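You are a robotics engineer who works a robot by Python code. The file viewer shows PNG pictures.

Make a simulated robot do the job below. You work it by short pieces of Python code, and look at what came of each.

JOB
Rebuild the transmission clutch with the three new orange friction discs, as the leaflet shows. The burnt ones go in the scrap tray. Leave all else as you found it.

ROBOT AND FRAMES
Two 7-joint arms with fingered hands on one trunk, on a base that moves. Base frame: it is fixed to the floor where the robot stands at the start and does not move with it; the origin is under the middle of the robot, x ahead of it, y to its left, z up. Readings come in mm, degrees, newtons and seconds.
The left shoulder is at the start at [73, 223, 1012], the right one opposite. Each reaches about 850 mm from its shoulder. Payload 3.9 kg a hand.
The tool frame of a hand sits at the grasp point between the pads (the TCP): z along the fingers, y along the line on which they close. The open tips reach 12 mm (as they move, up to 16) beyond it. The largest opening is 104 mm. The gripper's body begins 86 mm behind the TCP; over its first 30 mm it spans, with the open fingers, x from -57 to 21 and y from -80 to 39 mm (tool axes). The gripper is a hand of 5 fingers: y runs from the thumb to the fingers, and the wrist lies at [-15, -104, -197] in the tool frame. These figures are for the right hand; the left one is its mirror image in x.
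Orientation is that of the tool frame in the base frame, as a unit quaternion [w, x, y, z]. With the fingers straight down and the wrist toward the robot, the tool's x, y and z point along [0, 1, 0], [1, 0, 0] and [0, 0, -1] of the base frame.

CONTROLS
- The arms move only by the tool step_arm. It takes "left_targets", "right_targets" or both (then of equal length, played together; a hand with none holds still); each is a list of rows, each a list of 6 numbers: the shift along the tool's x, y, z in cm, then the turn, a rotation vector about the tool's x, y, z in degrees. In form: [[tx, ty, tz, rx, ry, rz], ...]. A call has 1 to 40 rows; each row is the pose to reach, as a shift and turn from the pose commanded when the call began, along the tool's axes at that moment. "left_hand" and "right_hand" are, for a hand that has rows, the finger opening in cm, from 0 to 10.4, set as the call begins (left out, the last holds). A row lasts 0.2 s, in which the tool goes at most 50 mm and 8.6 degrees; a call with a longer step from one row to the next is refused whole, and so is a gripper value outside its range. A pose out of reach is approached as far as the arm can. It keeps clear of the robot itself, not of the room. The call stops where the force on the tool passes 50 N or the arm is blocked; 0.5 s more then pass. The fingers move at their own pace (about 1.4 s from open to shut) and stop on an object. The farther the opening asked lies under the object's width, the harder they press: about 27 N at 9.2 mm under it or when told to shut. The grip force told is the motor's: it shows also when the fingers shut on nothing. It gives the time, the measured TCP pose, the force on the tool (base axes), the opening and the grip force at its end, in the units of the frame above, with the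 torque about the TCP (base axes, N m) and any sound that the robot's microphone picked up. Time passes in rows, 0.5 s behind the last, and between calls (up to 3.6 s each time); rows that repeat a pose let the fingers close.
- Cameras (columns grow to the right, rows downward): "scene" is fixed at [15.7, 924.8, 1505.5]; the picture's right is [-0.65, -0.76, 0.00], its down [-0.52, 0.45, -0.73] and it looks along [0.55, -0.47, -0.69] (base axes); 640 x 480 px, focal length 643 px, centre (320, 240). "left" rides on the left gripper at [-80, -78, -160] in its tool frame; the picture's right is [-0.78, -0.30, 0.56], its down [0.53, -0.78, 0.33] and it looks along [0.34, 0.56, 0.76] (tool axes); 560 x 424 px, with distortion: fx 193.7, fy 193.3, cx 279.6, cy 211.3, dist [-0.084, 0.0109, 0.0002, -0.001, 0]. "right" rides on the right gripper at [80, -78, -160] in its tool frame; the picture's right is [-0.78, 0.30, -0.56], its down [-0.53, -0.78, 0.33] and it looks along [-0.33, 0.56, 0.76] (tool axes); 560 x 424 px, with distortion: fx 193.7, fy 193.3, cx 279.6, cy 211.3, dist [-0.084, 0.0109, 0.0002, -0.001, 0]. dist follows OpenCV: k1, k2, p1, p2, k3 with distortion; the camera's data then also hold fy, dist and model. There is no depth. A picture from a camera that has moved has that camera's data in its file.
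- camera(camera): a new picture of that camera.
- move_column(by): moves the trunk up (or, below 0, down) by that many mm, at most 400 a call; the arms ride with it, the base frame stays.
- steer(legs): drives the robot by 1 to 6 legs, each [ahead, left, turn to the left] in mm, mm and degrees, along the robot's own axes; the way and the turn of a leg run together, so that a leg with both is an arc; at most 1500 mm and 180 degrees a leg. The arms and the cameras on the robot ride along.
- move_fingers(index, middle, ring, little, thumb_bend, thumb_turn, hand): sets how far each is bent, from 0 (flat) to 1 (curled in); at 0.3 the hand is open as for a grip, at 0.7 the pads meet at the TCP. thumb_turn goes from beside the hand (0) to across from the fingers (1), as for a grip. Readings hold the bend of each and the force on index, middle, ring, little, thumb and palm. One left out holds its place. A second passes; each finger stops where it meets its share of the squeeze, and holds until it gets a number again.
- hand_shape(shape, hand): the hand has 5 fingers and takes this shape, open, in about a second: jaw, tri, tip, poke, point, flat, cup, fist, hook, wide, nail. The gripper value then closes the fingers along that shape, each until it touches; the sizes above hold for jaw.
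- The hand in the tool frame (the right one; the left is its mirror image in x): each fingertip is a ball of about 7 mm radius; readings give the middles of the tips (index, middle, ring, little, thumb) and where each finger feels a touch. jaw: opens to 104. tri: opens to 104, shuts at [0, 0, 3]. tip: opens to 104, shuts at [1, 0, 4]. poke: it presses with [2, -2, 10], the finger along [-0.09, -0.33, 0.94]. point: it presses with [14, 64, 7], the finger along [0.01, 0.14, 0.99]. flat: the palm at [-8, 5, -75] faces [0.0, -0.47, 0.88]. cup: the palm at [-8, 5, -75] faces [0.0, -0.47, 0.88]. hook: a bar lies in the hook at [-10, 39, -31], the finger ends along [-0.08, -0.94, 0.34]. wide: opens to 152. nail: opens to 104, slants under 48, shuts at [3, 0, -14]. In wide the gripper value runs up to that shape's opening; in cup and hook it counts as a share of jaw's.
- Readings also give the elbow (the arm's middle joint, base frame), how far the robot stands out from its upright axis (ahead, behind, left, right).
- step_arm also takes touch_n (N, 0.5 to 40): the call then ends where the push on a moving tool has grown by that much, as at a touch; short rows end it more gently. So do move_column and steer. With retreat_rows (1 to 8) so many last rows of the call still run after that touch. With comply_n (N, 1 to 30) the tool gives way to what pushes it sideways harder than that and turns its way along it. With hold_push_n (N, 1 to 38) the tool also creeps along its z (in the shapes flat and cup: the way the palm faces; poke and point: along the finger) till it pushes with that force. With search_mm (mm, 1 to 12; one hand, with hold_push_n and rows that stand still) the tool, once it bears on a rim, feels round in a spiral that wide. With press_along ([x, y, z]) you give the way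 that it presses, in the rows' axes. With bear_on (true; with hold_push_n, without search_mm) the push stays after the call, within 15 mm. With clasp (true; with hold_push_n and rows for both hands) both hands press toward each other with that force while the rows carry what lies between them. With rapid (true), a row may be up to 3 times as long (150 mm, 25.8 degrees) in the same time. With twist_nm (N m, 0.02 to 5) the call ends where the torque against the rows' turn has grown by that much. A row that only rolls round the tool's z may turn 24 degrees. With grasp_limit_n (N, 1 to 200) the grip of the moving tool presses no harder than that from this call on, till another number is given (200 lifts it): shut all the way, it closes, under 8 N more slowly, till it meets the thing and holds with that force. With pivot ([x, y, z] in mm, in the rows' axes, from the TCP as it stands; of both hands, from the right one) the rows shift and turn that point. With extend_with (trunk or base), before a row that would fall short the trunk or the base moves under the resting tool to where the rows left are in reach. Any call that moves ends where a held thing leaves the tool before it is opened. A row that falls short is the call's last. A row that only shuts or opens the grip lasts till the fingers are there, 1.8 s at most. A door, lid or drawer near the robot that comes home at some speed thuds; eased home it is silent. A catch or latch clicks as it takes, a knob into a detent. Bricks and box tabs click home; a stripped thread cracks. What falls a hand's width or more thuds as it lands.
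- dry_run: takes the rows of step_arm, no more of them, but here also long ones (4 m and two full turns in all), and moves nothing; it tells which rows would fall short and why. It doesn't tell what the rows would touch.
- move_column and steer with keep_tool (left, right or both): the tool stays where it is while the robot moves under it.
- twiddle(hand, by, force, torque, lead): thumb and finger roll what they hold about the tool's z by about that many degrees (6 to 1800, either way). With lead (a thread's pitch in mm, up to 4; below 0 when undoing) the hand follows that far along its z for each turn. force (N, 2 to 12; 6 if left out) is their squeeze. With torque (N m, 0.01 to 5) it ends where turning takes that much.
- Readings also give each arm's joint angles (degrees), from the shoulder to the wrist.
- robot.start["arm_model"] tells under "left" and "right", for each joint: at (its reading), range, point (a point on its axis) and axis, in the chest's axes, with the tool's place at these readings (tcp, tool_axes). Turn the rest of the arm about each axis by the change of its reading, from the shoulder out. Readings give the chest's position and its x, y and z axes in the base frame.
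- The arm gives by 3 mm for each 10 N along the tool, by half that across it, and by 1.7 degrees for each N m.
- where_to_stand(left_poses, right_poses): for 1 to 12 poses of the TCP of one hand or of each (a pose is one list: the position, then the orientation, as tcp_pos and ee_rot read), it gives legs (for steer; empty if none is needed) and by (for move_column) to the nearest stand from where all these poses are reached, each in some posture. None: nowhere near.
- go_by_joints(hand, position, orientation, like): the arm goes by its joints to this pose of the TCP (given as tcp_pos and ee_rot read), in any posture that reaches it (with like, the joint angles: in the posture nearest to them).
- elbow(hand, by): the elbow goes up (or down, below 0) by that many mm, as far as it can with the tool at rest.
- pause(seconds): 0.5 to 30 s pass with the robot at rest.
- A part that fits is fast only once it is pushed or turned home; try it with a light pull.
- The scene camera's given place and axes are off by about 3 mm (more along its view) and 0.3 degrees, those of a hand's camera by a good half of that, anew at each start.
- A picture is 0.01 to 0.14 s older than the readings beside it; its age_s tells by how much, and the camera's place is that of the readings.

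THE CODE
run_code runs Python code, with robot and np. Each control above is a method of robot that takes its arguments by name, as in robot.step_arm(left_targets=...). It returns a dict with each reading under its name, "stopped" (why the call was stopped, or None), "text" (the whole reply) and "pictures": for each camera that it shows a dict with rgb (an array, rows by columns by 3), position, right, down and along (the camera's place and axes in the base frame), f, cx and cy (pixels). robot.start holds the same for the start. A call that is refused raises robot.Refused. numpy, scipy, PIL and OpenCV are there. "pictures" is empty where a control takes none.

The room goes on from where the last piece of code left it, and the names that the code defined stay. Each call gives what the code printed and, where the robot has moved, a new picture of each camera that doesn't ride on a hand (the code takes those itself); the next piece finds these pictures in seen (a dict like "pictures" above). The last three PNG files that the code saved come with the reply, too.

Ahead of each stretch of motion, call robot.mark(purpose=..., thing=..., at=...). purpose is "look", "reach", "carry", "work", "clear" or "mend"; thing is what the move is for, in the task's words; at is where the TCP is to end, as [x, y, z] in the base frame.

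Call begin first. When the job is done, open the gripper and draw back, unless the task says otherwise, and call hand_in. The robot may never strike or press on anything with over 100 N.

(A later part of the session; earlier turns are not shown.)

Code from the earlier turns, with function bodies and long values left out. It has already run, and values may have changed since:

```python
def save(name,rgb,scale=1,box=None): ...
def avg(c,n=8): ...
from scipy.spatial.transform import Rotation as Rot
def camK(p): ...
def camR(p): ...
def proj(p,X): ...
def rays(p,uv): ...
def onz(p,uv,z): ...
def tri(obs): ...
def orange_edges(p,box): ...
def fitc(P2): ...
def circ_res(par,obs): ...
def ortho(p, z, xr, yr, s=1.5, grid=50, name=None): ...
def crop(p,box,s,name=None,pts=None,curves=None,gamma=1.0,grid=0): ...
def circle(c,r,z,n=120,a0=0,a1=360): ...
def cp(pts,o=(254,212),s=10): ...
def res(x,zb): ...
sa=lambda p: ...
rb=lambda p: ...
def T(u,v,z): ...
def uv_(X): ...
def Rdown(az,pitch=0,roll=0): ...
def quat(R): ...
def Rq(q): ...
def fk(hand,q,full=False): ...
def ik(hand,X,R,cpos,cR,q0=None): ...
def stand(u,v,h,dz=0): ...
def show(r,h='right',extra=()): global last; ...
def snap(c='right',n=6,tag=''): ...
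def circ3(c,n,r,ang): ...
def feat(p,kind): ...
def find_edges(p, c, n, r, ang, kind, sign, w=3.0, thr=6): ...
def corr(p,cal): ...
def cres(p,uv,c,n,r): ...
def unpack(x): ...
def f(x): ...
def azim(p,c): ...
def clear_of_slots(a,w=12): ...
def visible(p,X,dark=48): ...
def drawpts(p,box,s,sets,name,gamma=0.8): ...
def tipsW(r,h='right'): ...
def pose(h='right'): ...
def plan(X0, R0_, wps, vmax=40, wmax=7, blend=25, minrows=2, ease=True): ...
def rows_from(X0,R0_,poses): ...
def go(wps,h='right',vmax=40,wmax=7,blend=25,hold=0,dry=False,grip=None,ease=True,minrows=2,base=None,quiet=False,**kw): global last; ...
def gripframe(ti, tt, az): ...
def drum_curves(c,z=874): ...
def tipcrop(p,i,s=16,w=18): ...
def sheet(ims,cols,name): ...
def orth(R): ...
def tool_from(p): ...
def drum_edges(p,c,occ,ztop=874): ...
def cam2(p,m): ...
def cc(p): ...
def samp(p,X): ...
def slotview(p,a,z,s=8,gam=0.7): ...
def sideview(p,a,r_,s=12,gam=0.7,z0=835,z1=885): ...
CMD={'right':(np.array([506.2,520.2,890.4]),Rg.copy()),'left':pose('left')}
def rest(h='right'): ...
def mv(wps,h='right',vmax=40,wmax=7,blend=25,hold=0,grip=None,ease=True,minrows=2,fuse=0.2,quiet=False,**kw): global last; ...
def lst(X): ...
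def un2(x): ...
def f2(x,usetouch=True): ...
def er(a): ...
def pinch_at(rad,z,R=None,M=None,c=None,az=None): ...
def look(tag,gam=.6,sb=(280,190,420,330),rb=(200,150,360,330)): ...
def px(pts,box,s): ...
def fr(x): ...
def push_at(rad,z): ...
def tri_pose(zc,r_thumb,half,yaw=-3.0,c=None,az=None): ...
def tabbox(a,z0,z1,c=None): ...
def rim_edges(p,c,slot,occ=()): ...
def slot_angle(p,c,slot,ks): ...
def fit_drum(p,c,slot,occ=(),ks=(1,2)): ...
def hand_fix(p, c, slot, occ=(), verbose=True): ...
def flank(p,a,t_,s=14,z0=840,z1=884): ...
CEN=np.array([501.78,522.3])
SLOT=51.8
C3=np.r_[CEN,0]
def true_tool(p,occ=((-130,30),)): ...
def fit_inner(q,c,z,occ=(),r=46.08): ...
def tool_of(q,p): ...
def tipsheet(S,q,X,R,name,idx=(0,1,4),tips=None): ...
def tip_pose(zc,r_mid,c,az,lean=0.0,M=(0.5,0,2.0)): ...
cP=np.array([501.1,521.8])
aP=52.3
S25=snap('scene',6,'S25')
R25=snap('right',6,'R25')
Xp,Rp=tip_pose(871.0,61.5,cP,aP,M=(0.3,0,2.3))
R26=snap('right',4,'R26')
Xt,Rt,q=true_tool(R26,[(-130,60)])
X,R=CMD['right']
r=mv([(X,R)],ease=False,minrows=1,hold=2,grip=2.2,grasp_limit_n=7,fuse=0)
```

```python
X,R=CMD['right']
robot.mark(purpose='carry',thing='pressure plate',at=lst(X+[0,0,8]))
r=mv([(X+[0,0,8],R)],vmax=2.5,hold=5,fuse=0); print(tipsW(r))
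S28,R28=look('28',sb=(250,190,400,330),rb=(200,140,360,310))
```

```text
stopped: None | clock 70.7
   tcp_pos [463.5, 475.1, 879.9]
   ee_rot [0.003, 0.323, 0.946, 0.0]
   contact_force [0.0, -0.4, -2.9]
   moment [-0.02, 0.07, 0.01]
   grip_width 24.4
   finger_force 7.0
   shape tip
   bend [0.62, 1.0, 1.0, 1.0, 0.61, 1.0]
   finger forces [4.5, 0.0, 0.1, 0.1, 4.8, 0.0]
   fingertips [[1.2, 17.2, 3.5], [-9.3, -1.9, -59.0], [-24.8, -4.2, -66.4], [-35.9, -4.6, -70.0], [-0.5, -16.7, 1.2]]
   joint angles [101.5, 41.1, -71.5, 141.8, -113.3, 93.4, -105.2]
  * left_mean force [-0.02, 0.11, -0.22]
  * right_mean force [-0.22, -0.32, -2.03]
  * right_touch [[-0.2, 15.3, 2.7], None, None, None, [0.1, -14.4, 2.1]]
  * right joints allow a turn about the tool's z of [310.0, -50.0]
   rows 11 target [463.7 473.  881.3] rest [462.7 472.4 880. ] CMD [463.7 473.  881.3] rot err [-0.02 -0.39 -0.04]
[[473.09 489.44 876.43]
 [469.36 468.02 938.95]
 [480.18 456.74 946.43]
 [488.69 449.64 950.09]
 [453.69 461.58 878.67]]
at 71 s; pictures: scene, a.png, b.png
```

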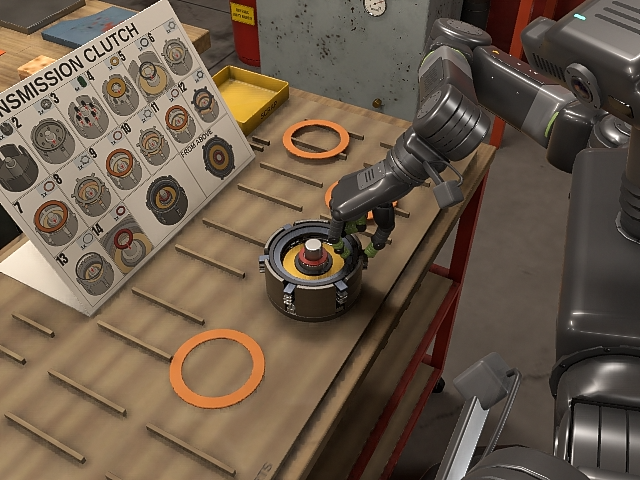

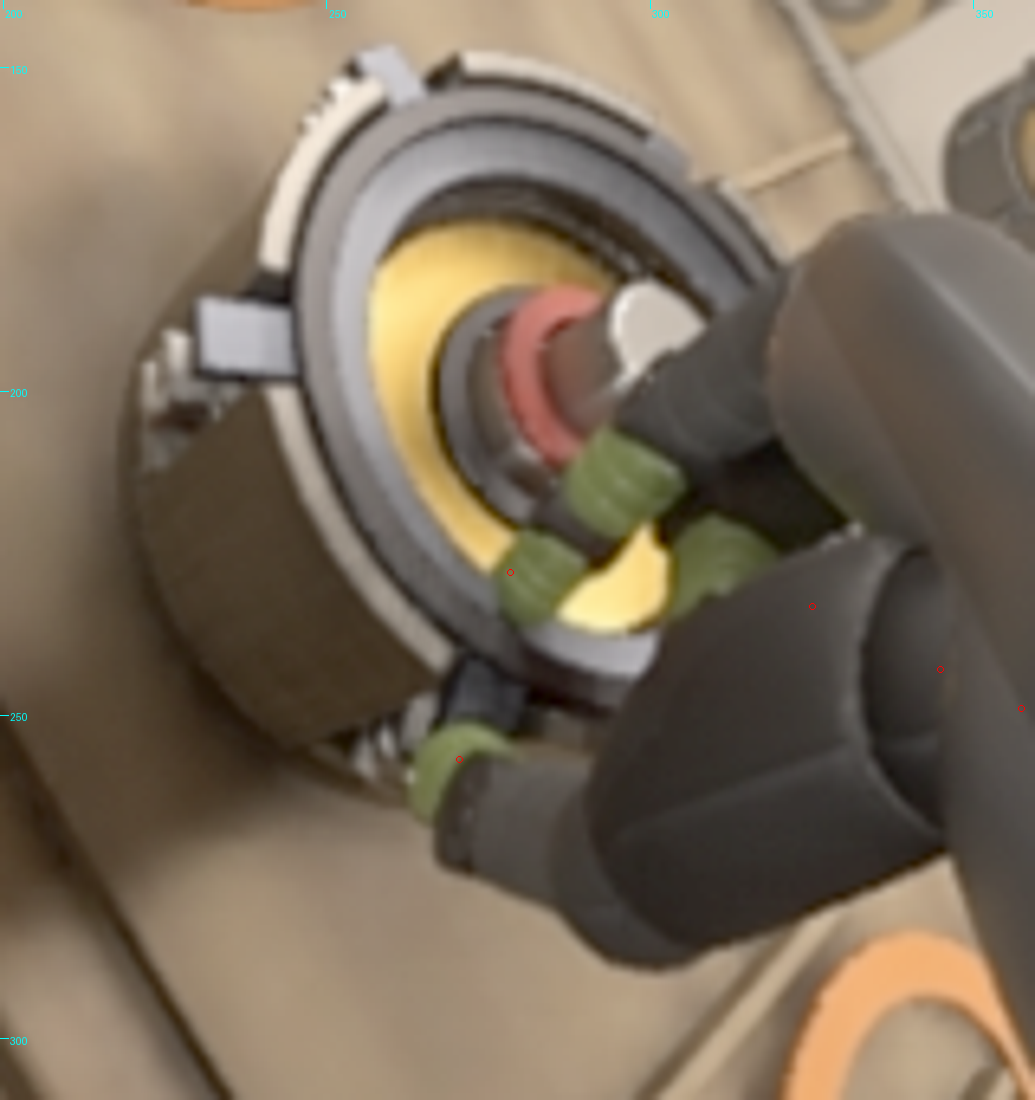

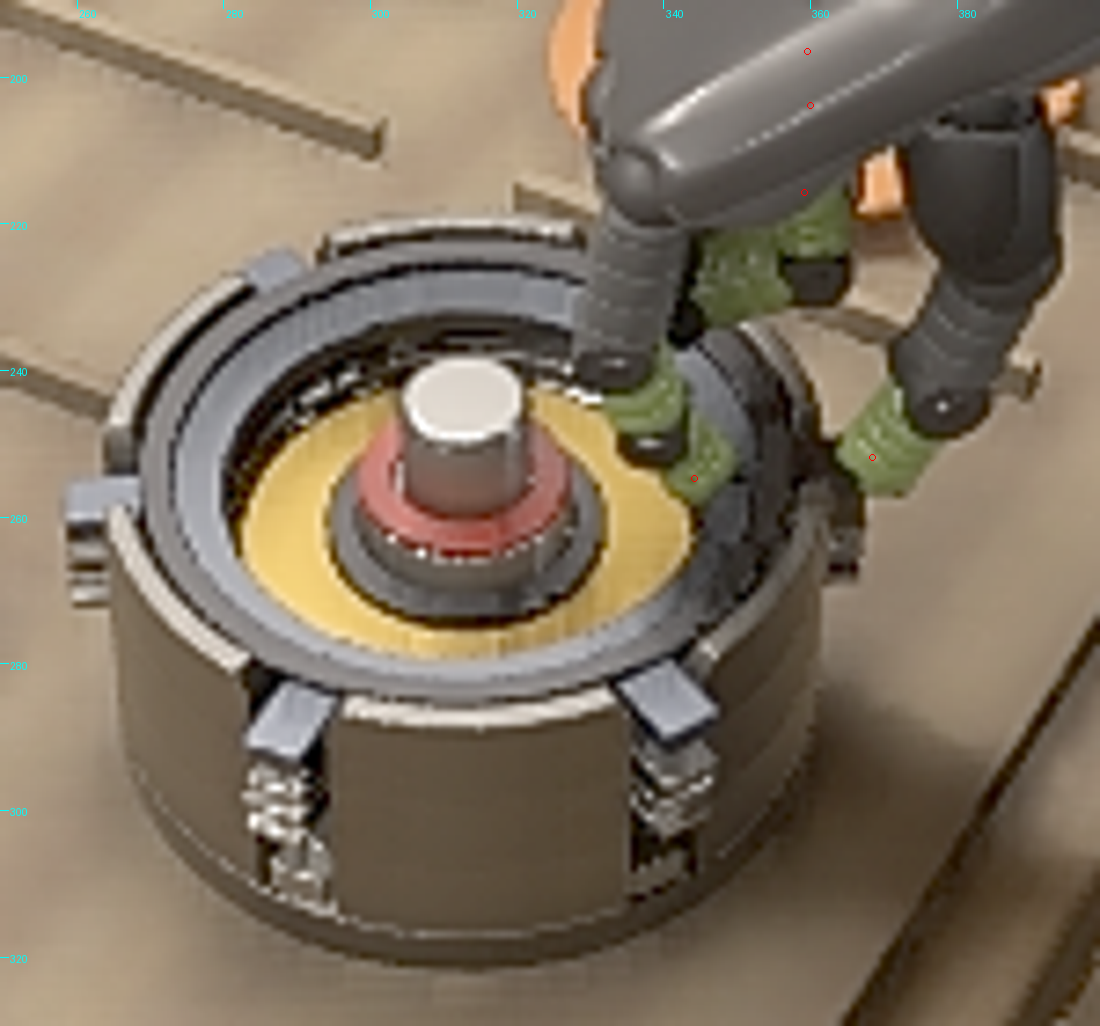

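```python
X,R=CMD['right']
Xg=np.r_[X[:2],872.6]
robot.mark(purpose='mend',thing='pressure plate',at=lst(Xg))
r=mv([(np.r_[X[:2],876.0],R)],vmax=2.5,fuse=0,quiet=True); print(r['stopped'],r['right_contact_force'])
r=mv([(Xg,R)],vmax=1.2,ease=False,grip=3.3,hold=1,fuse=0,quiet=True); print(r['stopped'],r['right_contact_force'])
R29=snap('right',4,'R29'); Xt,Rt,q=true_tool(R29,[(-130,60)]); print('true',Xt); cP=fit_inner(q,cP,874.3,[(-170,30)])
robot.mark(purpose='work',thing='pressure plate',at=lst(Xg))
r=mv([(Xg,R)],ease=False,minrows=1,hold=1,grip=2.0,grasp_limit_n=7,fuse=0)
r=mv([(Xg,R)],ease=False,minrows=3,grasp_limit_n=13,fuse=0); print(tipsW(r))
S30,R30=look('30',sb=(250,190,400,330),rb=(200,140,360,310))
```

```text
None [0.2, -0.4, -1.4]
None [-0.4, -0.7, 0.2]
R29 shift [ 0.58  1.24 -1.18] mad 0.09 23 36
true [462.86 472.81 872.21]
inner R29 [501.27 522.68] 31 0.22
stopped: None | clock 74.2
   tcp_pos [463.2, 472.6, 871.4]
   ee_rot [0.003, 0.323, 0.946, 0.001]
   contact_force [0.1, 0.5, 0.7]
   moment [0.02, 0.0, -0.03]
   grip_width 25.7
   finger_force 6.7
   shape tip
   bend [0.62, 0.97, 0.99, 1.0, 0.6, 1.0]
   finger forces [5.9, 0.0, 0.1, 0.0, 5.3, 0.0]
   fingertips [[0.8, 18.5, 3.9], [-7.8, -4.5, -54.4], [-25.4, -6.9, -62.6], [-36.1, -7.6, -66.9], [-0.1, -19.0, 1.6]]
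   joint angles [100.4, 41.5, -72.4, 142.2, -115.0, 92.8, -105.2]
  * left_mean force [0.2, 0.11, -0.15]
  * right_mean force [0.08, 0.52, 0.47]
  * right_touch [[0.8, 14.9, 2.2], None, None, None, [0.1, -13.5, 2.7]]
  * right joints allow a turn about the tool's z of [310.0, -50.0]
   rows 2 target [463.7 473.  872.6] rest [463.8 474.3 871.8] CMD [463.7 473.  872.6] rot err [ 0.12 -0.39  0.  ]
stopped: None | clock 75.3
   tcp_pos [463.6, 473.6, 875.1]
   ee_rot [0.003, 0.325, 0.946, 0.002]
   contact_force [-0.4, 0.0, 9.3]
   moment [-0.02, 0.07, 0.01]
   grip_width 22.3
   finger_force 7.7
   shape tip
   bend [0.63, 1.0, 1.0, 1.0, 0.61, 1.0]
   finger forces [0.0, 0.0, 0.0, 0.0, 0.0, 0.0]
   fingertips [[1.6, 16.3, 4.0], [-8.3, -1.9, -59.2], [-24.6, -4.4, -66.1], [-37.0, -5.7, -70.0], [-0.8, -18.1, 1.4]]
   joint angles [100.7, 41.4, -72.1, 142.1, -114.4, 92.9, -105.2]
  * left_mean force [0.05, -0.16, 0.25]
  * right_mean force [0.25, 0.21, 6.19]
  * right joints allow a turn about the tool's z of [310.0, -50.0]
   rows 3 target [463.7 473.  872.6] rest [462.5 473.9 875.7] CMD [463.7 473.  872.6] rot err [ 0.33 -0.58 -0.03]
[[472.38 487.45 871.19]
 [468.57 466.89 934.32]
 [479.84 454.89 941.28]
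 [488.8  446.24 945.23]
 [453.12 458.83 873.6 ]]
at 77 s; pictures: scene, a.png, b.png
```

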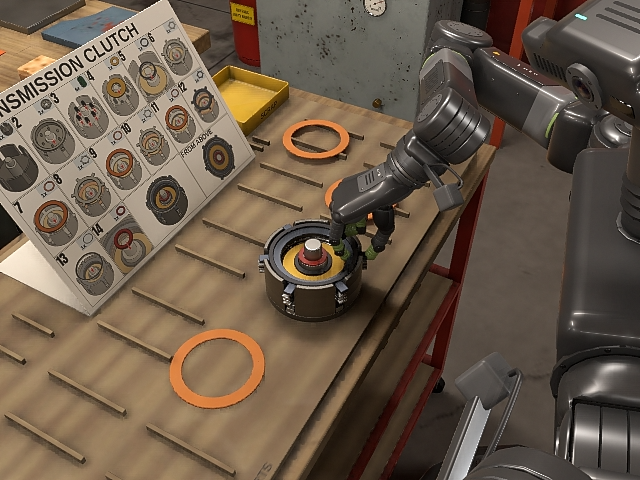

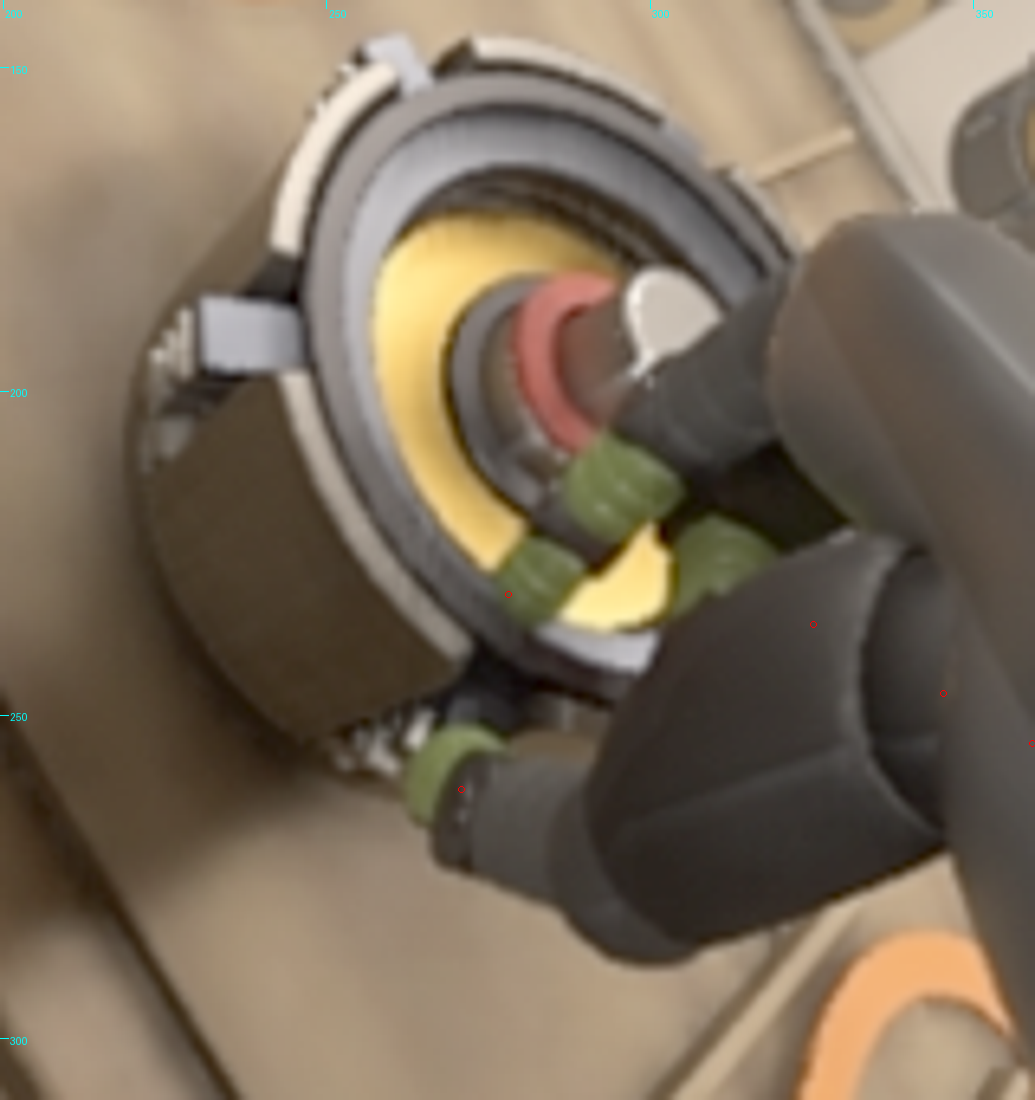

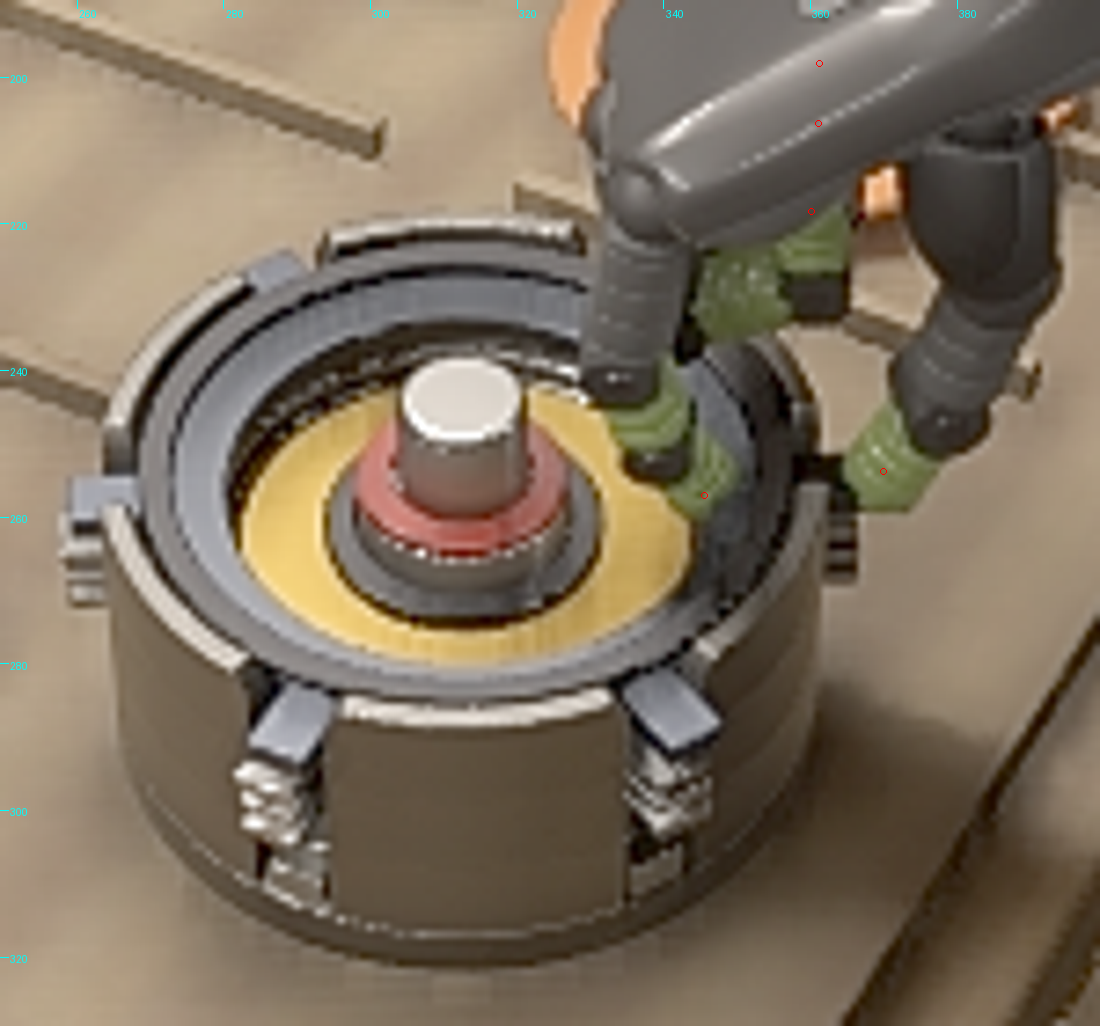

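```python
X,R=CMD['right']
robot.mark(purpose='clear',thing='pressure plate',at=lst(np.r_[X[:2],905]))
r=mv([(X+[0,0,3],R)],ease=False,minrows=2,grip=3.4,grasp_limit_n=5,fuse=0,quiet=True); print(r['stopped'],r['right_contact_force'],r['right_grip_width'])
r=mv([(np.r_[X[:2],905],R)],vmax=12)
S31,R31=look('31',sb=(250,190,400,330),rb=(200,140,360,310))
c1,s1=fit_drum(cc(S31),CEN,SLOT,[(-110,-50)])
ROLL=16.0
def Rhand(h,az,roll=ROLL): return Rdown(az)@Rot.from_euler('y',roll if h=='right' else -roll,degrees=True).as_matrix()
print(Rhand('right',0)[:,2],Rhand('left',0)[:,2])
cpos=np.array(last['chest position']); cR=orth(np.array(last['chest axes']).T)
for nm,c,z in [('drum',C3,872),('drumhi',C3,930),('deep',C3,858),('p133',T(814,133,0),826),('p308',T(814,308,0),826),('p478',T(814,478,0),826),('p638',T(655,638,0),826),('p-24',T(655,-24,0),826)]:
    for h,sg in (('right',-1),('left',1)):
        Xh=c+sg*75.5*er(111.8)+[0,0,z]; q_,e=ik(h,Xh,Rhand(h,21.8),cpos,cR,last[h+'_joint angles']); print(nm,h,q_.round(),round(e,1))
```

```text
None [-1.0, 0.0, -0.1] 31.9
stopped: None | clock 78.8
   tcp_pos [462.7, 473.8, 904.0]
   ee_rot [0.003, 0.323, 0.946, 0.002]
   contact_force [-0.8, -1.7, -0.7]
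   moment [0.01, 0.02, 0.01]
   grip_width 34.1
   finger_force 0.1
   shape tip
   bend [0.56, 0.93, 0.95, 0.96, 0.56, 1.0]
   finger forces [0.1, 0.0, 0.1, 0.0, 0.1, 0.0]
   fingertips [[0.0, 24.1, 4.3], [-9.8, -3.6, -48.0], [-25.8, -6.7, -55.1], [-36.1, -7.3, -62.7], [-0.1, -24.7, 2.3]]
   joint angles [104.5, 40.5, -68.5, 140.4, -108.3, 94.8, -105.9]
  * right joints allow a turn about the tool's z of [320.0, -50.0]
   rows 4 target [463.7 473.  905. ] rest [463.3 472.3 904.6] CMD [463.6 473.  904.9] rot err [ 0.06 -0.49 -0.07]
S31 centre [502.26 522.48] n 34 60 mad 0.16 slot edges [(-9.0, 9.5), (-8.7, 8.3)] -> 51.82
[ 0.    0.28 -0.96] [ 0.   -0.28 -0.96]
drum right [  94.   53.  -69.  140. -121.   91.  -84.] 0.0
drum left [-61. 143.  82. 128.  64. -67.  96.] 0.0
drumhi right [ 102.   51.  -64.  137. -109.   95.  -86.] 0.0
drumhi left [-50. 143.  82. 125.  77. -66.  92.] 0.0
deep right [  92.   54.  -70.  141. -123.   90.  -84.] 0.0
deep left [-63. 143.  82. 128.  61. -67.  97.] 0.0
p133 right [  88.   73.  -73.  108. -109.   58. -128.] 0.0
p133 left [-66. 147.  73. 110.  51. -33.  99.] 160.8
p308 right [  89.   48.  -73.  108. -126.   72. -105.] 0.0
p308 left [-66. 147.  74. 100.  65. -43.  79.] 37.8
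p478 right [  94.   20.  -78.   92. -132.   78.  -95.] 0.0
p478 left [-66. 135.  73.  91.  83. -43.  48.] 0.0
p638 right [  96.   -8.  -84.   91. -136.   93.  -72.] 0.0
p638 left [-44.  98.  53. 110.  95. -45.  22.] 0.0
p-24 right [ 109.  113.  -94.  121.  -88.   53. -159.] 0.0
p-24 left [-66. 147.  76. 129.  43. -35. 116.] 248.6
at 79 s; pictures: scene, a.png, b.png
```

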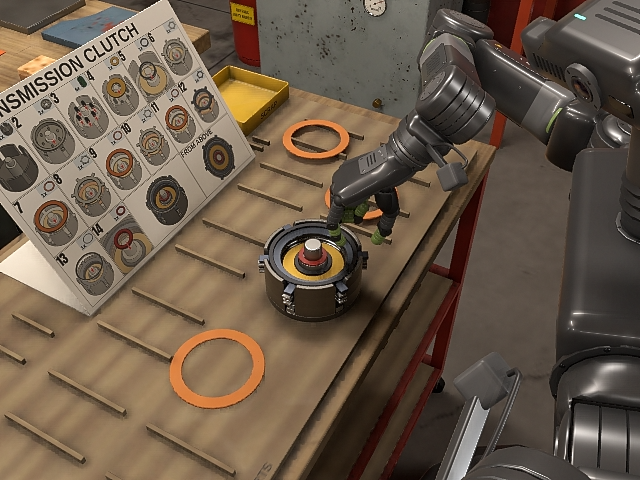

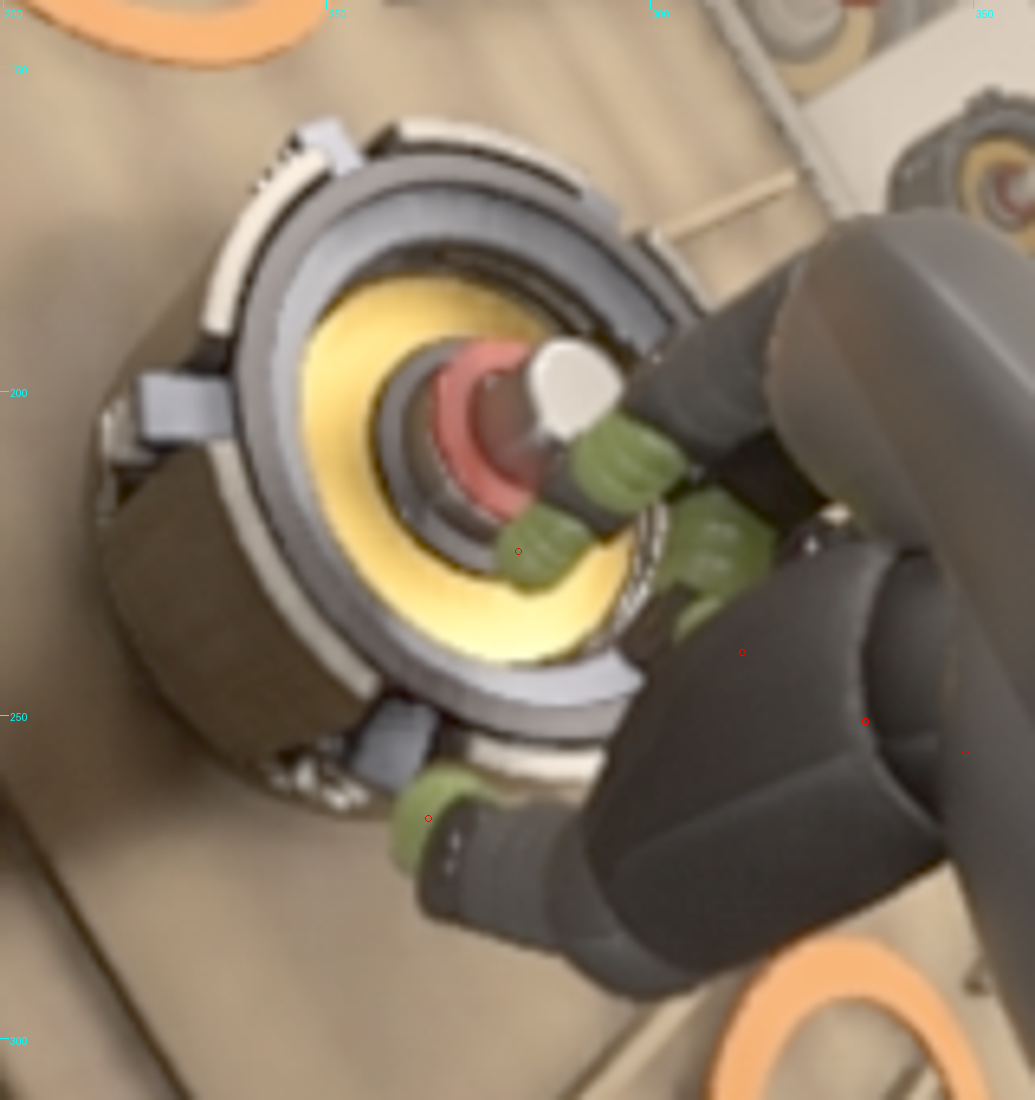

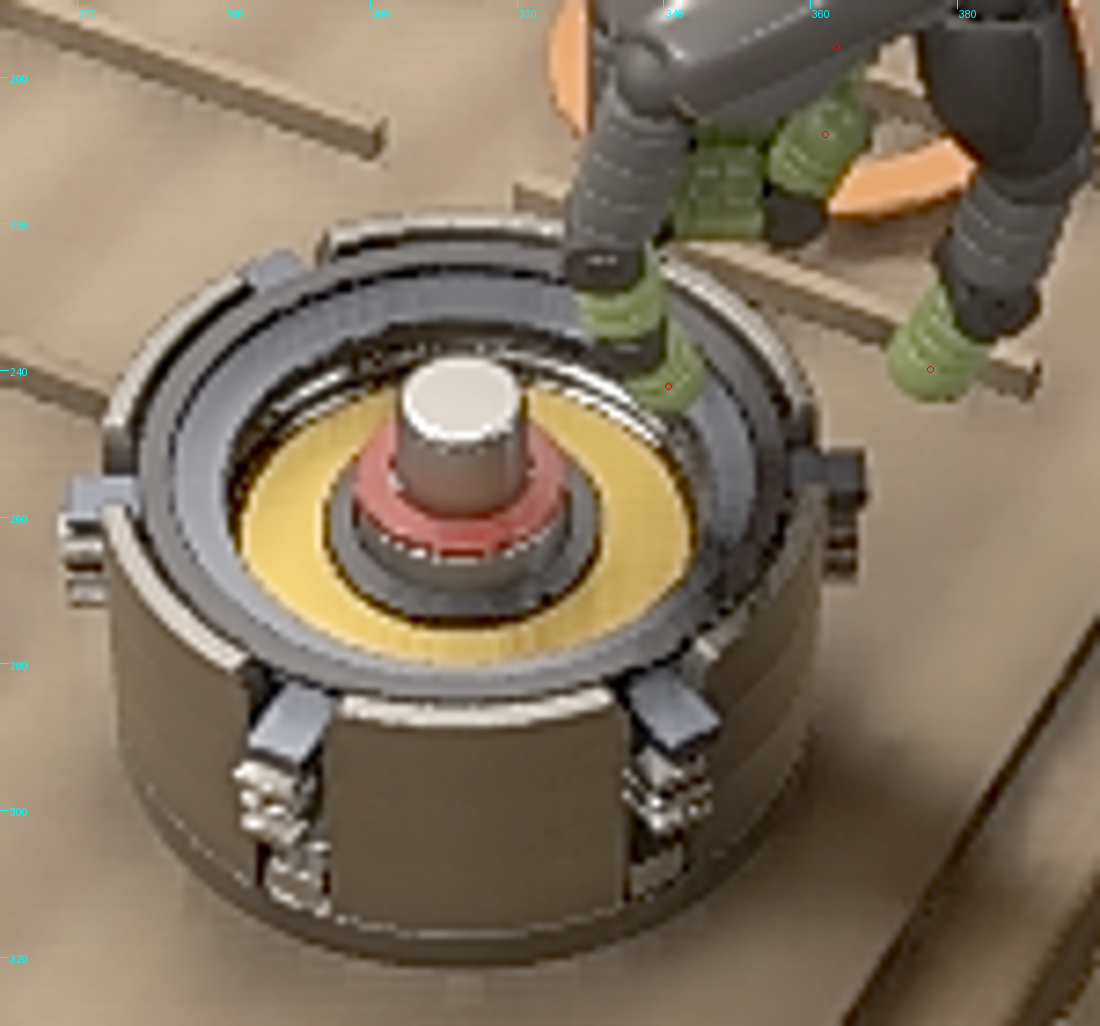

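```python
CEN=np.array([502.15,522.55]); SLOT=51.9; C3=np.r_[CEN,0]; RD=Rdown(SLOT)
spots=[('drum',C3,872),('drumhi',C3,930),('p133',T(814,133,0),826),('p308',T(814,308,0),826),('p478',T(814,478,0),826),('p638',T(655,638,0),826),('p638b',T(814,638,0),826)]
for seed in ([100,45,-70,130,110,-90,80],[100,45,-70,130,-70,90,-100],[60,50,0,125,100,-90,60],[20,60,50,125,100,-90,60]):
    print(seed); q0=seed
    for nm,c,z in spots:
        Xh=c+75.5*er(111.8)+[0,0,z]; q_,e=ik('left',Xh,Rhand('left',21.8),cpos,cR,q0)
        if nm=='drum': q0=q_
        el=cpos+cR@fk('left',q_,True)[2][3]
        print('  ',nm,q_.round(),round(e,1),'elbow',el.round())
CMD['left']=pose('left')
Xh=C3+80*er(111.9)+[0,0,915]
X0,R0_=CMD['left']
for wp in ([(Xh,Rhand('left',21.9))],[(Xh,Rhand('left',21.9)),(T(814,308+75,900),Rhand('left',21.9)),(T(814,308+75,826),Rhand('left',21.9))]):
    go(wp,h='left',dry=True,base=(X0,R0_))
```

```text
[100, 45, -70, 130, 110, -90, 80]
   drum [100.  36. -77. 128.  60. -82.  88.] 0.0 elbow [ 192.  869. 1000.]
   drumhi [106.  35. -72. 125.  69. -86.  86.] 0.0 elbow [ 198.  866. 1033.]
   p133 [ 98.  -2. -83.  75.  53. -69.  78.] 0.0 elbow [339. 715. 986.]
   p308 [ 96.  25. -80.  92.  58. -66.  67.] 0.0 elbow [244. 834. 977.]
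   p478 [ 92.  45. -74.  91.  71. -60.  44.] 0.0 elbow [143. 887. 971.]
   p638 [ 91.  83. -77. 110.  91. -52.  23.] 0.0 elbow [ -68.  886. 1003.]
   p638b [ 87.  53. -63.  74.  85. -61.  13.] 0.0 elbow [ 94. 897. 961.]
[100, 45, -70, 130, -70, 90, -100]
   drum [  99.   36.  -77.  128. -120.   82.  -92.] 0.0 elbow [ 192.  869. 1000.]
   drumhi [ 106.   35.  -72.  125. -111.   86.  -94.] 0.0 elbow [ 198.  866. 1033.]
   p133 [  98.   -2.  -83.   75. -127.   69. -102.] 0.0 elbow [339. 715. 986.]
   p308 [  96.   25.  -80.   92. -122.   66. -113.] 0.0 elbow [244. 834. 977.]
   p478 [  92.   45.  -74.   91. -109.   60. -136.] 0.0 elbow [143. 887. 971.]
   p638 [  91.   83.  -77.  110.  -89.   52. -157.] 0.0 elbow [ -68.  886. 1003.]
   p638b [  87.   53.  -63.   74.  -95.   61. -167.] 0.0 elbow [ 94. 897. 961.]
[60, 50, 0, 125, 100, -90, 60]
   drum [  73.   24.  -48.  128.   47. -104.   71.] 0.0 elbow [219. 816. 871.]
   drumhi [  81.   20.  -43.  125.   54. -111.   72.] 0.0 elbow [247. 813. 909.]
   p133 [ 82.  -7. -61.  75.  34. -82.  64.] 0.0 elbow [335. 681. 904.]
   p308 [ 76.  17. -51.  92.  43. -83.  53.] 0.0 elbow [253. 791. 878.]
   p478 [ 71.  34. -39.  91.  55. -79.  33.] 0.0 elbow [167. 850. 877.]
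   p638 [ 36.  50.   5. 110.  67. -90.  15.] 0.0 elbow [  5. 846. 827.]
   p638b [ 70.  42. -29.  74.  65. -77.   8.] 0.0 elbow [125. 872. 892.]
[20, 60, 50, 125, 100, -90, 60]
   drum [  65.   16.  -38.  128.   39. -113.   62.] 0.0 elbow [231. 774. 828.]
   drumhi [  77.   16.  -39.  125.   50. -115.   69.] 0.0 elbow [256. 795. 889.]
   p133 [ 76. -11. -52.  75.  25. -86.  58.] 0.0 elbow [332. 656. 877.]
   p308 [ 70.  11. -41.  92.  35. -88.  46.] 0.0 elbow [260. 761. 847.]
   p478 [ 65.  27. -28.  91.  47. -86.  28.] 0.0 elbow [185. 822. 846.]
   p638 [  39.   40.   12.  110.   60. -100.   10.] 0.0 elbow [ 44. 825. 796.]
   p638b [ 67.  36. -17.  74.  57. -84.   5.] 0.0 elbow [146. 854. 869.]
14 every row is in reach
left fingertips at the last pose, as now bent (base frame): [[528.0, 610.0, 915.0], [523.0, 625.0, 910.0], [517.0, 642.0, 909.0], [507.0, 659.0, 923.0], [417.0, 572.0, 915.0]]
19 left hand would fall short: row 14, 15, 16, 17, 18, 19 (row 14: joint 2 at its end (1 is at the shoulder); short by 7.0 mm and 0.0 degrees; another posture of the arm reaches the last pose; with extend_with the robot looks for a place from which the rows are in reach)
left fingertips at the last pose, as now bent (base frame): [[678.0, 662.0, 826.0], [673.0, 678.0, 821.0], [667.0, 694.0, 820.0], [657.0, 711.0, 834.0], [567.0, 624.0, 826.0]]
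at 79 s; pictures: scene
```

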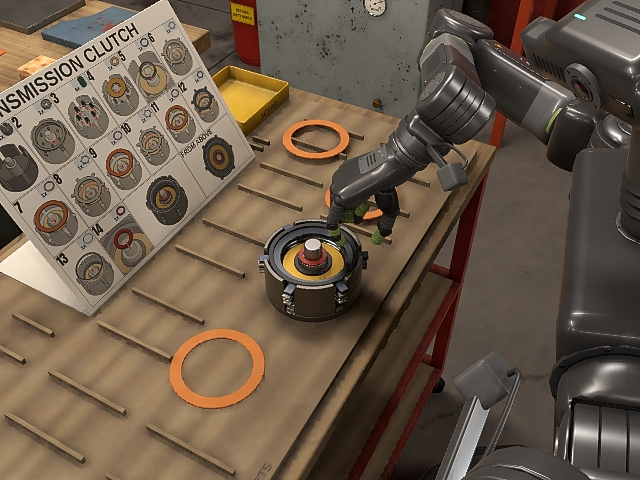

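```python
XL=C3+110*er(SLOT+60)+[0,0,965]; RL=Rhand('left',SLOT-30)
qg,e=ik('left',XL,RL,cpos,cR,[102,38,-75,126,65,-84,80]); print(qg.round(),e)
q0=np.array(last['left_joint angles'])
for t in np.linspace(0,1,11):
    x,R_,pts=fk('left',q0+(qg-q0)*t,True)
    print(round(t,1),'tcp',(cpos+cR@x).round(),'elbow',(cpos+cR@pts[3]).round(),'wrist',(cpos+cR@pts[5]).round(),'z',(cR@R_[:,2]).round(2))
```

```text
[108.  40. -67. 123.  76. -87.  80.] 0.0005214116246836679
0.0 tcp [ 136.  849. 1050.] elbow [-122.  861.  996.] wrist [  39.  809. 1248.] z [-0. -0. -1.]
0.1 tcp [ 156.  856. 1029.] elbow [-115.  862.  969.] wrist [  48.  832. 1223.] z [ 0.07 -0.11 -0.99]
0.2 tcp [ 186.  856. 1010.] elbow [-99. 866. 945.] wrist [  66.  850. 1199.] z [ 0.14 -0.22 -0.97]
0.3 tcp [223. 849. 995.] elbow [-73. 872. 925.] wrist [  94.  860. 1177.] z [ 0.18 -0.31 -0.93]
0.4 tcp [266. 833. 985.] elbow [-41. 879. 913.] wrist [ 131.  861. 1161.] z [ 0.21 -0.39 -0.9 ]
0.5 tcp [312. 807. 981.] elbow [ -3. 886. 910.] wrist [ 174.  849. 1153.] z [ 0.21 -0.44 -0.87]
0.6 tcp [355. 772. 982.] elbow [ 37. 892. 917.] wrist [ 218.  824. 1151.] z [ 0.2  -0.47 -0.86]
0.7 tcp [392. 731. 983.] elbow [ 77. 895. 936.] wrist [ 259.  788. 1153.] z [ 0.17 -0.47 -0.87]
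0.8 tcp [422. 689. 982.] elbow [114. 894. 964.] wrist [ 293.  744. 1157.] z [ 0.14 -0.43 -0.89]
0.9 tcp [445. 651. 976.] elbow [ 145.  889. 1001.] wrist [ 320.  695. 1157.] z [ 0.12 -0.36 -0.92]
1.0 tcp [461. 625. 965.] elbow [ 170.  878. 1045.] wrist [ 339.  649. 1151.] z [ 0.1  -0.26 -0.96]
at 79 s; pictures: none, as the robot has not moved
```

```python
def plan2(starts,wps,vmax=40,wmax=7,blend=25,minrows=2,ease=True):
    # both hands on one shared path parameter; wps: list of {'left':(X,R),'right':(X,R)}
    from scipy.spatial.transform import Slerp
    H=('left','right'); Xs={h:np.array([starts[h][0]]+[w[h][0] for w in wps],float) for h in H}
    Rs={h:Rot.from_matrix([starts[h][1]]+[w[h][1] for w in wps]) for h in H}
    seg=[max(max(np.linalg.norm(Xs[h][i+1]-Xs[h][i]),np.degrees((Rs[h][i].inv()*Rs[h][i+1]).magnitude())*vmax/wmax,1e-3) for h in H) for i in range(len(wps))]
    s=np.r_[0,np.cumsum(seg)]; Lt=s[-1]
    if ease:
        n=minrows
        while True:
            k=np.arange(n)+.5; v=np.minimum(1,np.minimum(k,n-k)/2.0)
            if Lt/v.sum()*v.max()<=vmax: break
            n+=1
        ts=np.cumsum(v)/v.sum()*Lt
    else:
        n=max(minrows,int(np.ceil(Lt/vmax))); ts=np.arange(1,n+1)/n*Lt
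    out={}
    for h in H:
        sl=Slerp(s,Rs[h]); o=[]
        for t in ts:
            t=min(t,Lt); w=min(blend,t,Lt-t) if len(wps)>1 else 0; tt=np.clip(t+np.linspace(-w,w,9),0,Lt)
            o.append((np.mean([np.interp(tt,s,Xs[h][:,k]) for k in range(3)],1),sl(tt).mean().as_matrix()))
        out[h]=o
    return out
def brief(r,h):
    t=np.array(r[h+'_fingertips'])
    print(' ',h,'tcp',r[h+'_tcp_pos'],'F',r.get(h+'_mean force',r[h+'_contact_force']),'M',r[h+'_moment'],'w',r[h+'_grip_width'],'gf',r[h+'_finger_force'],'ff',r[h+'_finger forces'])
    print('      idx',t[0].tolist(),'thumb',t[4].tolist(),'touch',r.get(h+'_touch'),'q',np.round(r[h+'_joint angles']).tolist())
def mv2(wps,vmax=40,wmax=7,blend=25,hold=0,grip=None,ease=True,minrows=2,dry=False,**kw):
    global last
    ps=plan2(CMD,wps,vmax,wmax,blend,minrows,ease); a=dict(kw)
    for h in ps:
        ps[h]+=[ps[h][-1]]*hold; a[h+'_targets']=rows_from(*CMD[h],ps[h])
    if dry: print(robot.dry_run(left_targets=a['left_targets'],right_targets=a['right_targets'])['text']); return
    if grip is not None:
        g=grip if isinstance(grip,dict) else {'left':grip,'right':grip}
        for h in g: a[h+'_hand']=float(g[h])
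    r=robot.step_arm(**a); last=r
    print('rows',len(ps['left']),'stopped:',r['stopped'],'clock',r['clock'],'heard',r.get('heard'),[k for k in r if 'short' in k or 'fell' in k])
    for h in ps:
        Xt,Rt=np.array(wps[-1][h][0],float),wps[-1][h][1]
        if r['stopped']:
            Xm=(pose(h)[0]+rest(h)[0])/2; path=[CMD[h]]+ps[h]; best=None
            for (Xa,Ra),(Xb,Rb) in zip(path[:-1],path[1:]):
                d=Xb-Xa; t=np.clip((Xm-Xa)@d/max(d@d,1e-9),0,1); e=np.linalg.norm(Xa+t*d-Xm)
                if best is None or e<best[0]: best=(e,Xa+t*d,Ra if t<.5 else Rb)
            CMD[h]=(Xm if 'measured' in r['stopped'] else best[1],best[2])
        else: CMD[h]=(Xt,Rt)
        brief(r,h); print('      err',(pose(h)[0]-CMD[h][0]).round(1),np.degrees(Rot.from_matrix(pose(h)[1]@CMD[h][1].T).as_rotvec()).round(1))
    return r
PADM={'right':np.array([0.2,0,2.3]),'left':np.array([-0.2,0,2.3])}
def tabs_pose(c,aL,zc,rho=75.5,roll=ROLL):
    out={}
    for h,sg in (('left',1),('right',-1)):
        R=Rhand(h,aL-90,roll); out[h]=(np.r_[c[:2],0]+sg*rho*er(aL)+[0,0,zc]-R@PADM[h],R)
    return out
def up(w,dz,out=0.0):
    d=w['left'][0]-w['right'][0]; d[2]=0; d/=np.linalg.norm(d)
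    return {'left':(w['left'][0]+[0,0,dz]+out*d,w['left'][1]),'right':(w['right'][0]+[0,0,dz]-out*d,w['right'][1])}
G=tabs_pose(CEN,SLOT+60,872)
robot.mark(purpose='reach',thing='pressure plate',at=lst(G['left'][0]))
r=robot.hand_shape(shape='tip',hand='left'); last=r
r=robot.go_by_joints(hand='left',position=lst(XL),orientation=quat(RL),like=[float(v) for v in qg]); show(r,'left')
CMD['left']=(XL,RL)
mv2([up(G,50,8),up(G,22,2)],dry=True)
```

```text
stopped: None | clock 85.3
   tcp_pos [460.3, 624.7, 965.4]
   ee_rot [0.117, 0.556, 0.819, -0.077]
   contact_force [-0.7, -0.4, 0.8]
   moment [0.02, 0.01, -0.03]
   grip_width 97.7
   finger_force 0.0
   shape tip
   bend [0.31, 0.93, 0.95, 0.96, 0.3, 0.97]
   finger forces [0.1, 0.1, 0.0, 0.0, 0.1, 0.0]
   fingertips [[0.0, 57.7, 1.6], [8.9, -3.5, -47.3], [25.1, -6.5, -55.9], [36.2, -7.9, -61.2], [0.4, -60.5, 2.4]]
   joint angles [106.3, 39.3, -64.3, 124.1, 74.7, -88.9, 79.7]
every row is in reach
left fingertips at the last pose, as now bent (base frame): [[527.0, 616.0, 894.0], [462.0, 614.0, 939.0], [452.0, 629.0, 943.0], [446.0, 640.0, 946.0], [417.0, 572.0, 894.0]]
right fingertips at the last pose, as now bent (base frame): [[553.0, 460.0, 892.0], [535.0, 428.0, 940.0], [539.0, 411.0, 942.0], [542.0, 399.0, 946.0], [507.0, 442.0, 893.0]]
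at 86 s; pictures: scene
```

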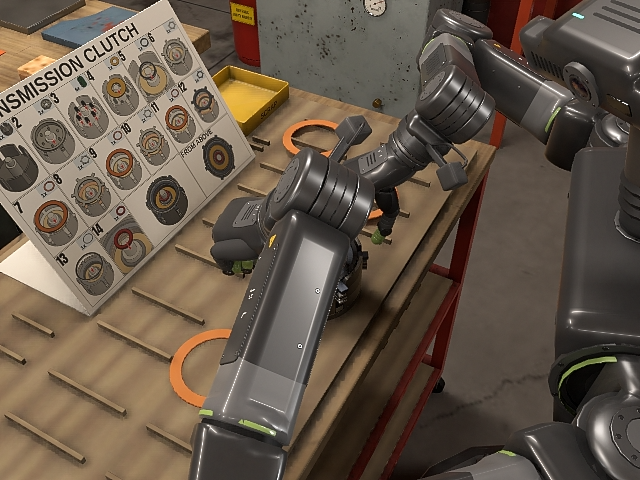

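```python
L32=snap('left',6,'L32')
robot.mark(purpose='reach',thing='pressure plate',at=lst(G['right'][0]))
r=mv2([up(G,50,8),up(G,22,1)],vmax=22,wmax=6,blend=15,grip=2.2,hold=1,grasp_limit_n=5)
L33=snap('left',6,'L33'); R33=snap('right',6,'R33')
crop(L33,(160,100,500,380),3.2,'a.png',grid=50,gamma=.7,pts=[(tipsW(last,'left'),'red'),(tipsW(last,'right'),'blue')])
crop(cc(R33),(60,100,400,380),3.2,'b.png',grid=50,gamma=.7,pts=[(tipsW(last,'left'),'red'),(tipsW(last,'right'),'blue')])
crop(L32,(160,100,500,380),3.2,'c.png',grid=50,gamma=.7);
```

```text
rows 11 stopped: None clock 91.6 heard None []
  left tcp [471.5, 595.0, 894.9] F [0.2, -0.1, -0.4] M [0.04, 0.02, 0.01] w 20.6 gf 0.0 ff [0.1, 0.0, 0.0, 0.0, 0.1, 0.0]
      idx [-0.3, 18.5, 3.5] thumb [0.5, -18.7, 2.1] touch None q [100.0, 36.0, -72.0, 128.0, 63.0, -86.0, 87.0]
      err [-1.8  0.7 -1.3] [-0.  -0.3 -0.2]
  right tcp [531.0, 452.9, 895.4] F [-0.7, -0.1, 0.1] M [0.05, 0.02, 0.01] w 19.3 gf 0.0 ff [0.1, 0.0, 0.1, 0.1, 0.0, 0.0]
      idx [1.5, 17.4, 4.6] thumb [-0.1, -18.3, 2.6] touch None q [98.0, 53.0, -67.0, 140.0, -115.0, 93.0, -84.0]
      err [ 0.   2.1 -0.8] [-0.2 -0.2 -0. ]
at 92 s; pictures: scene, a.png, b.png, c.png
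```

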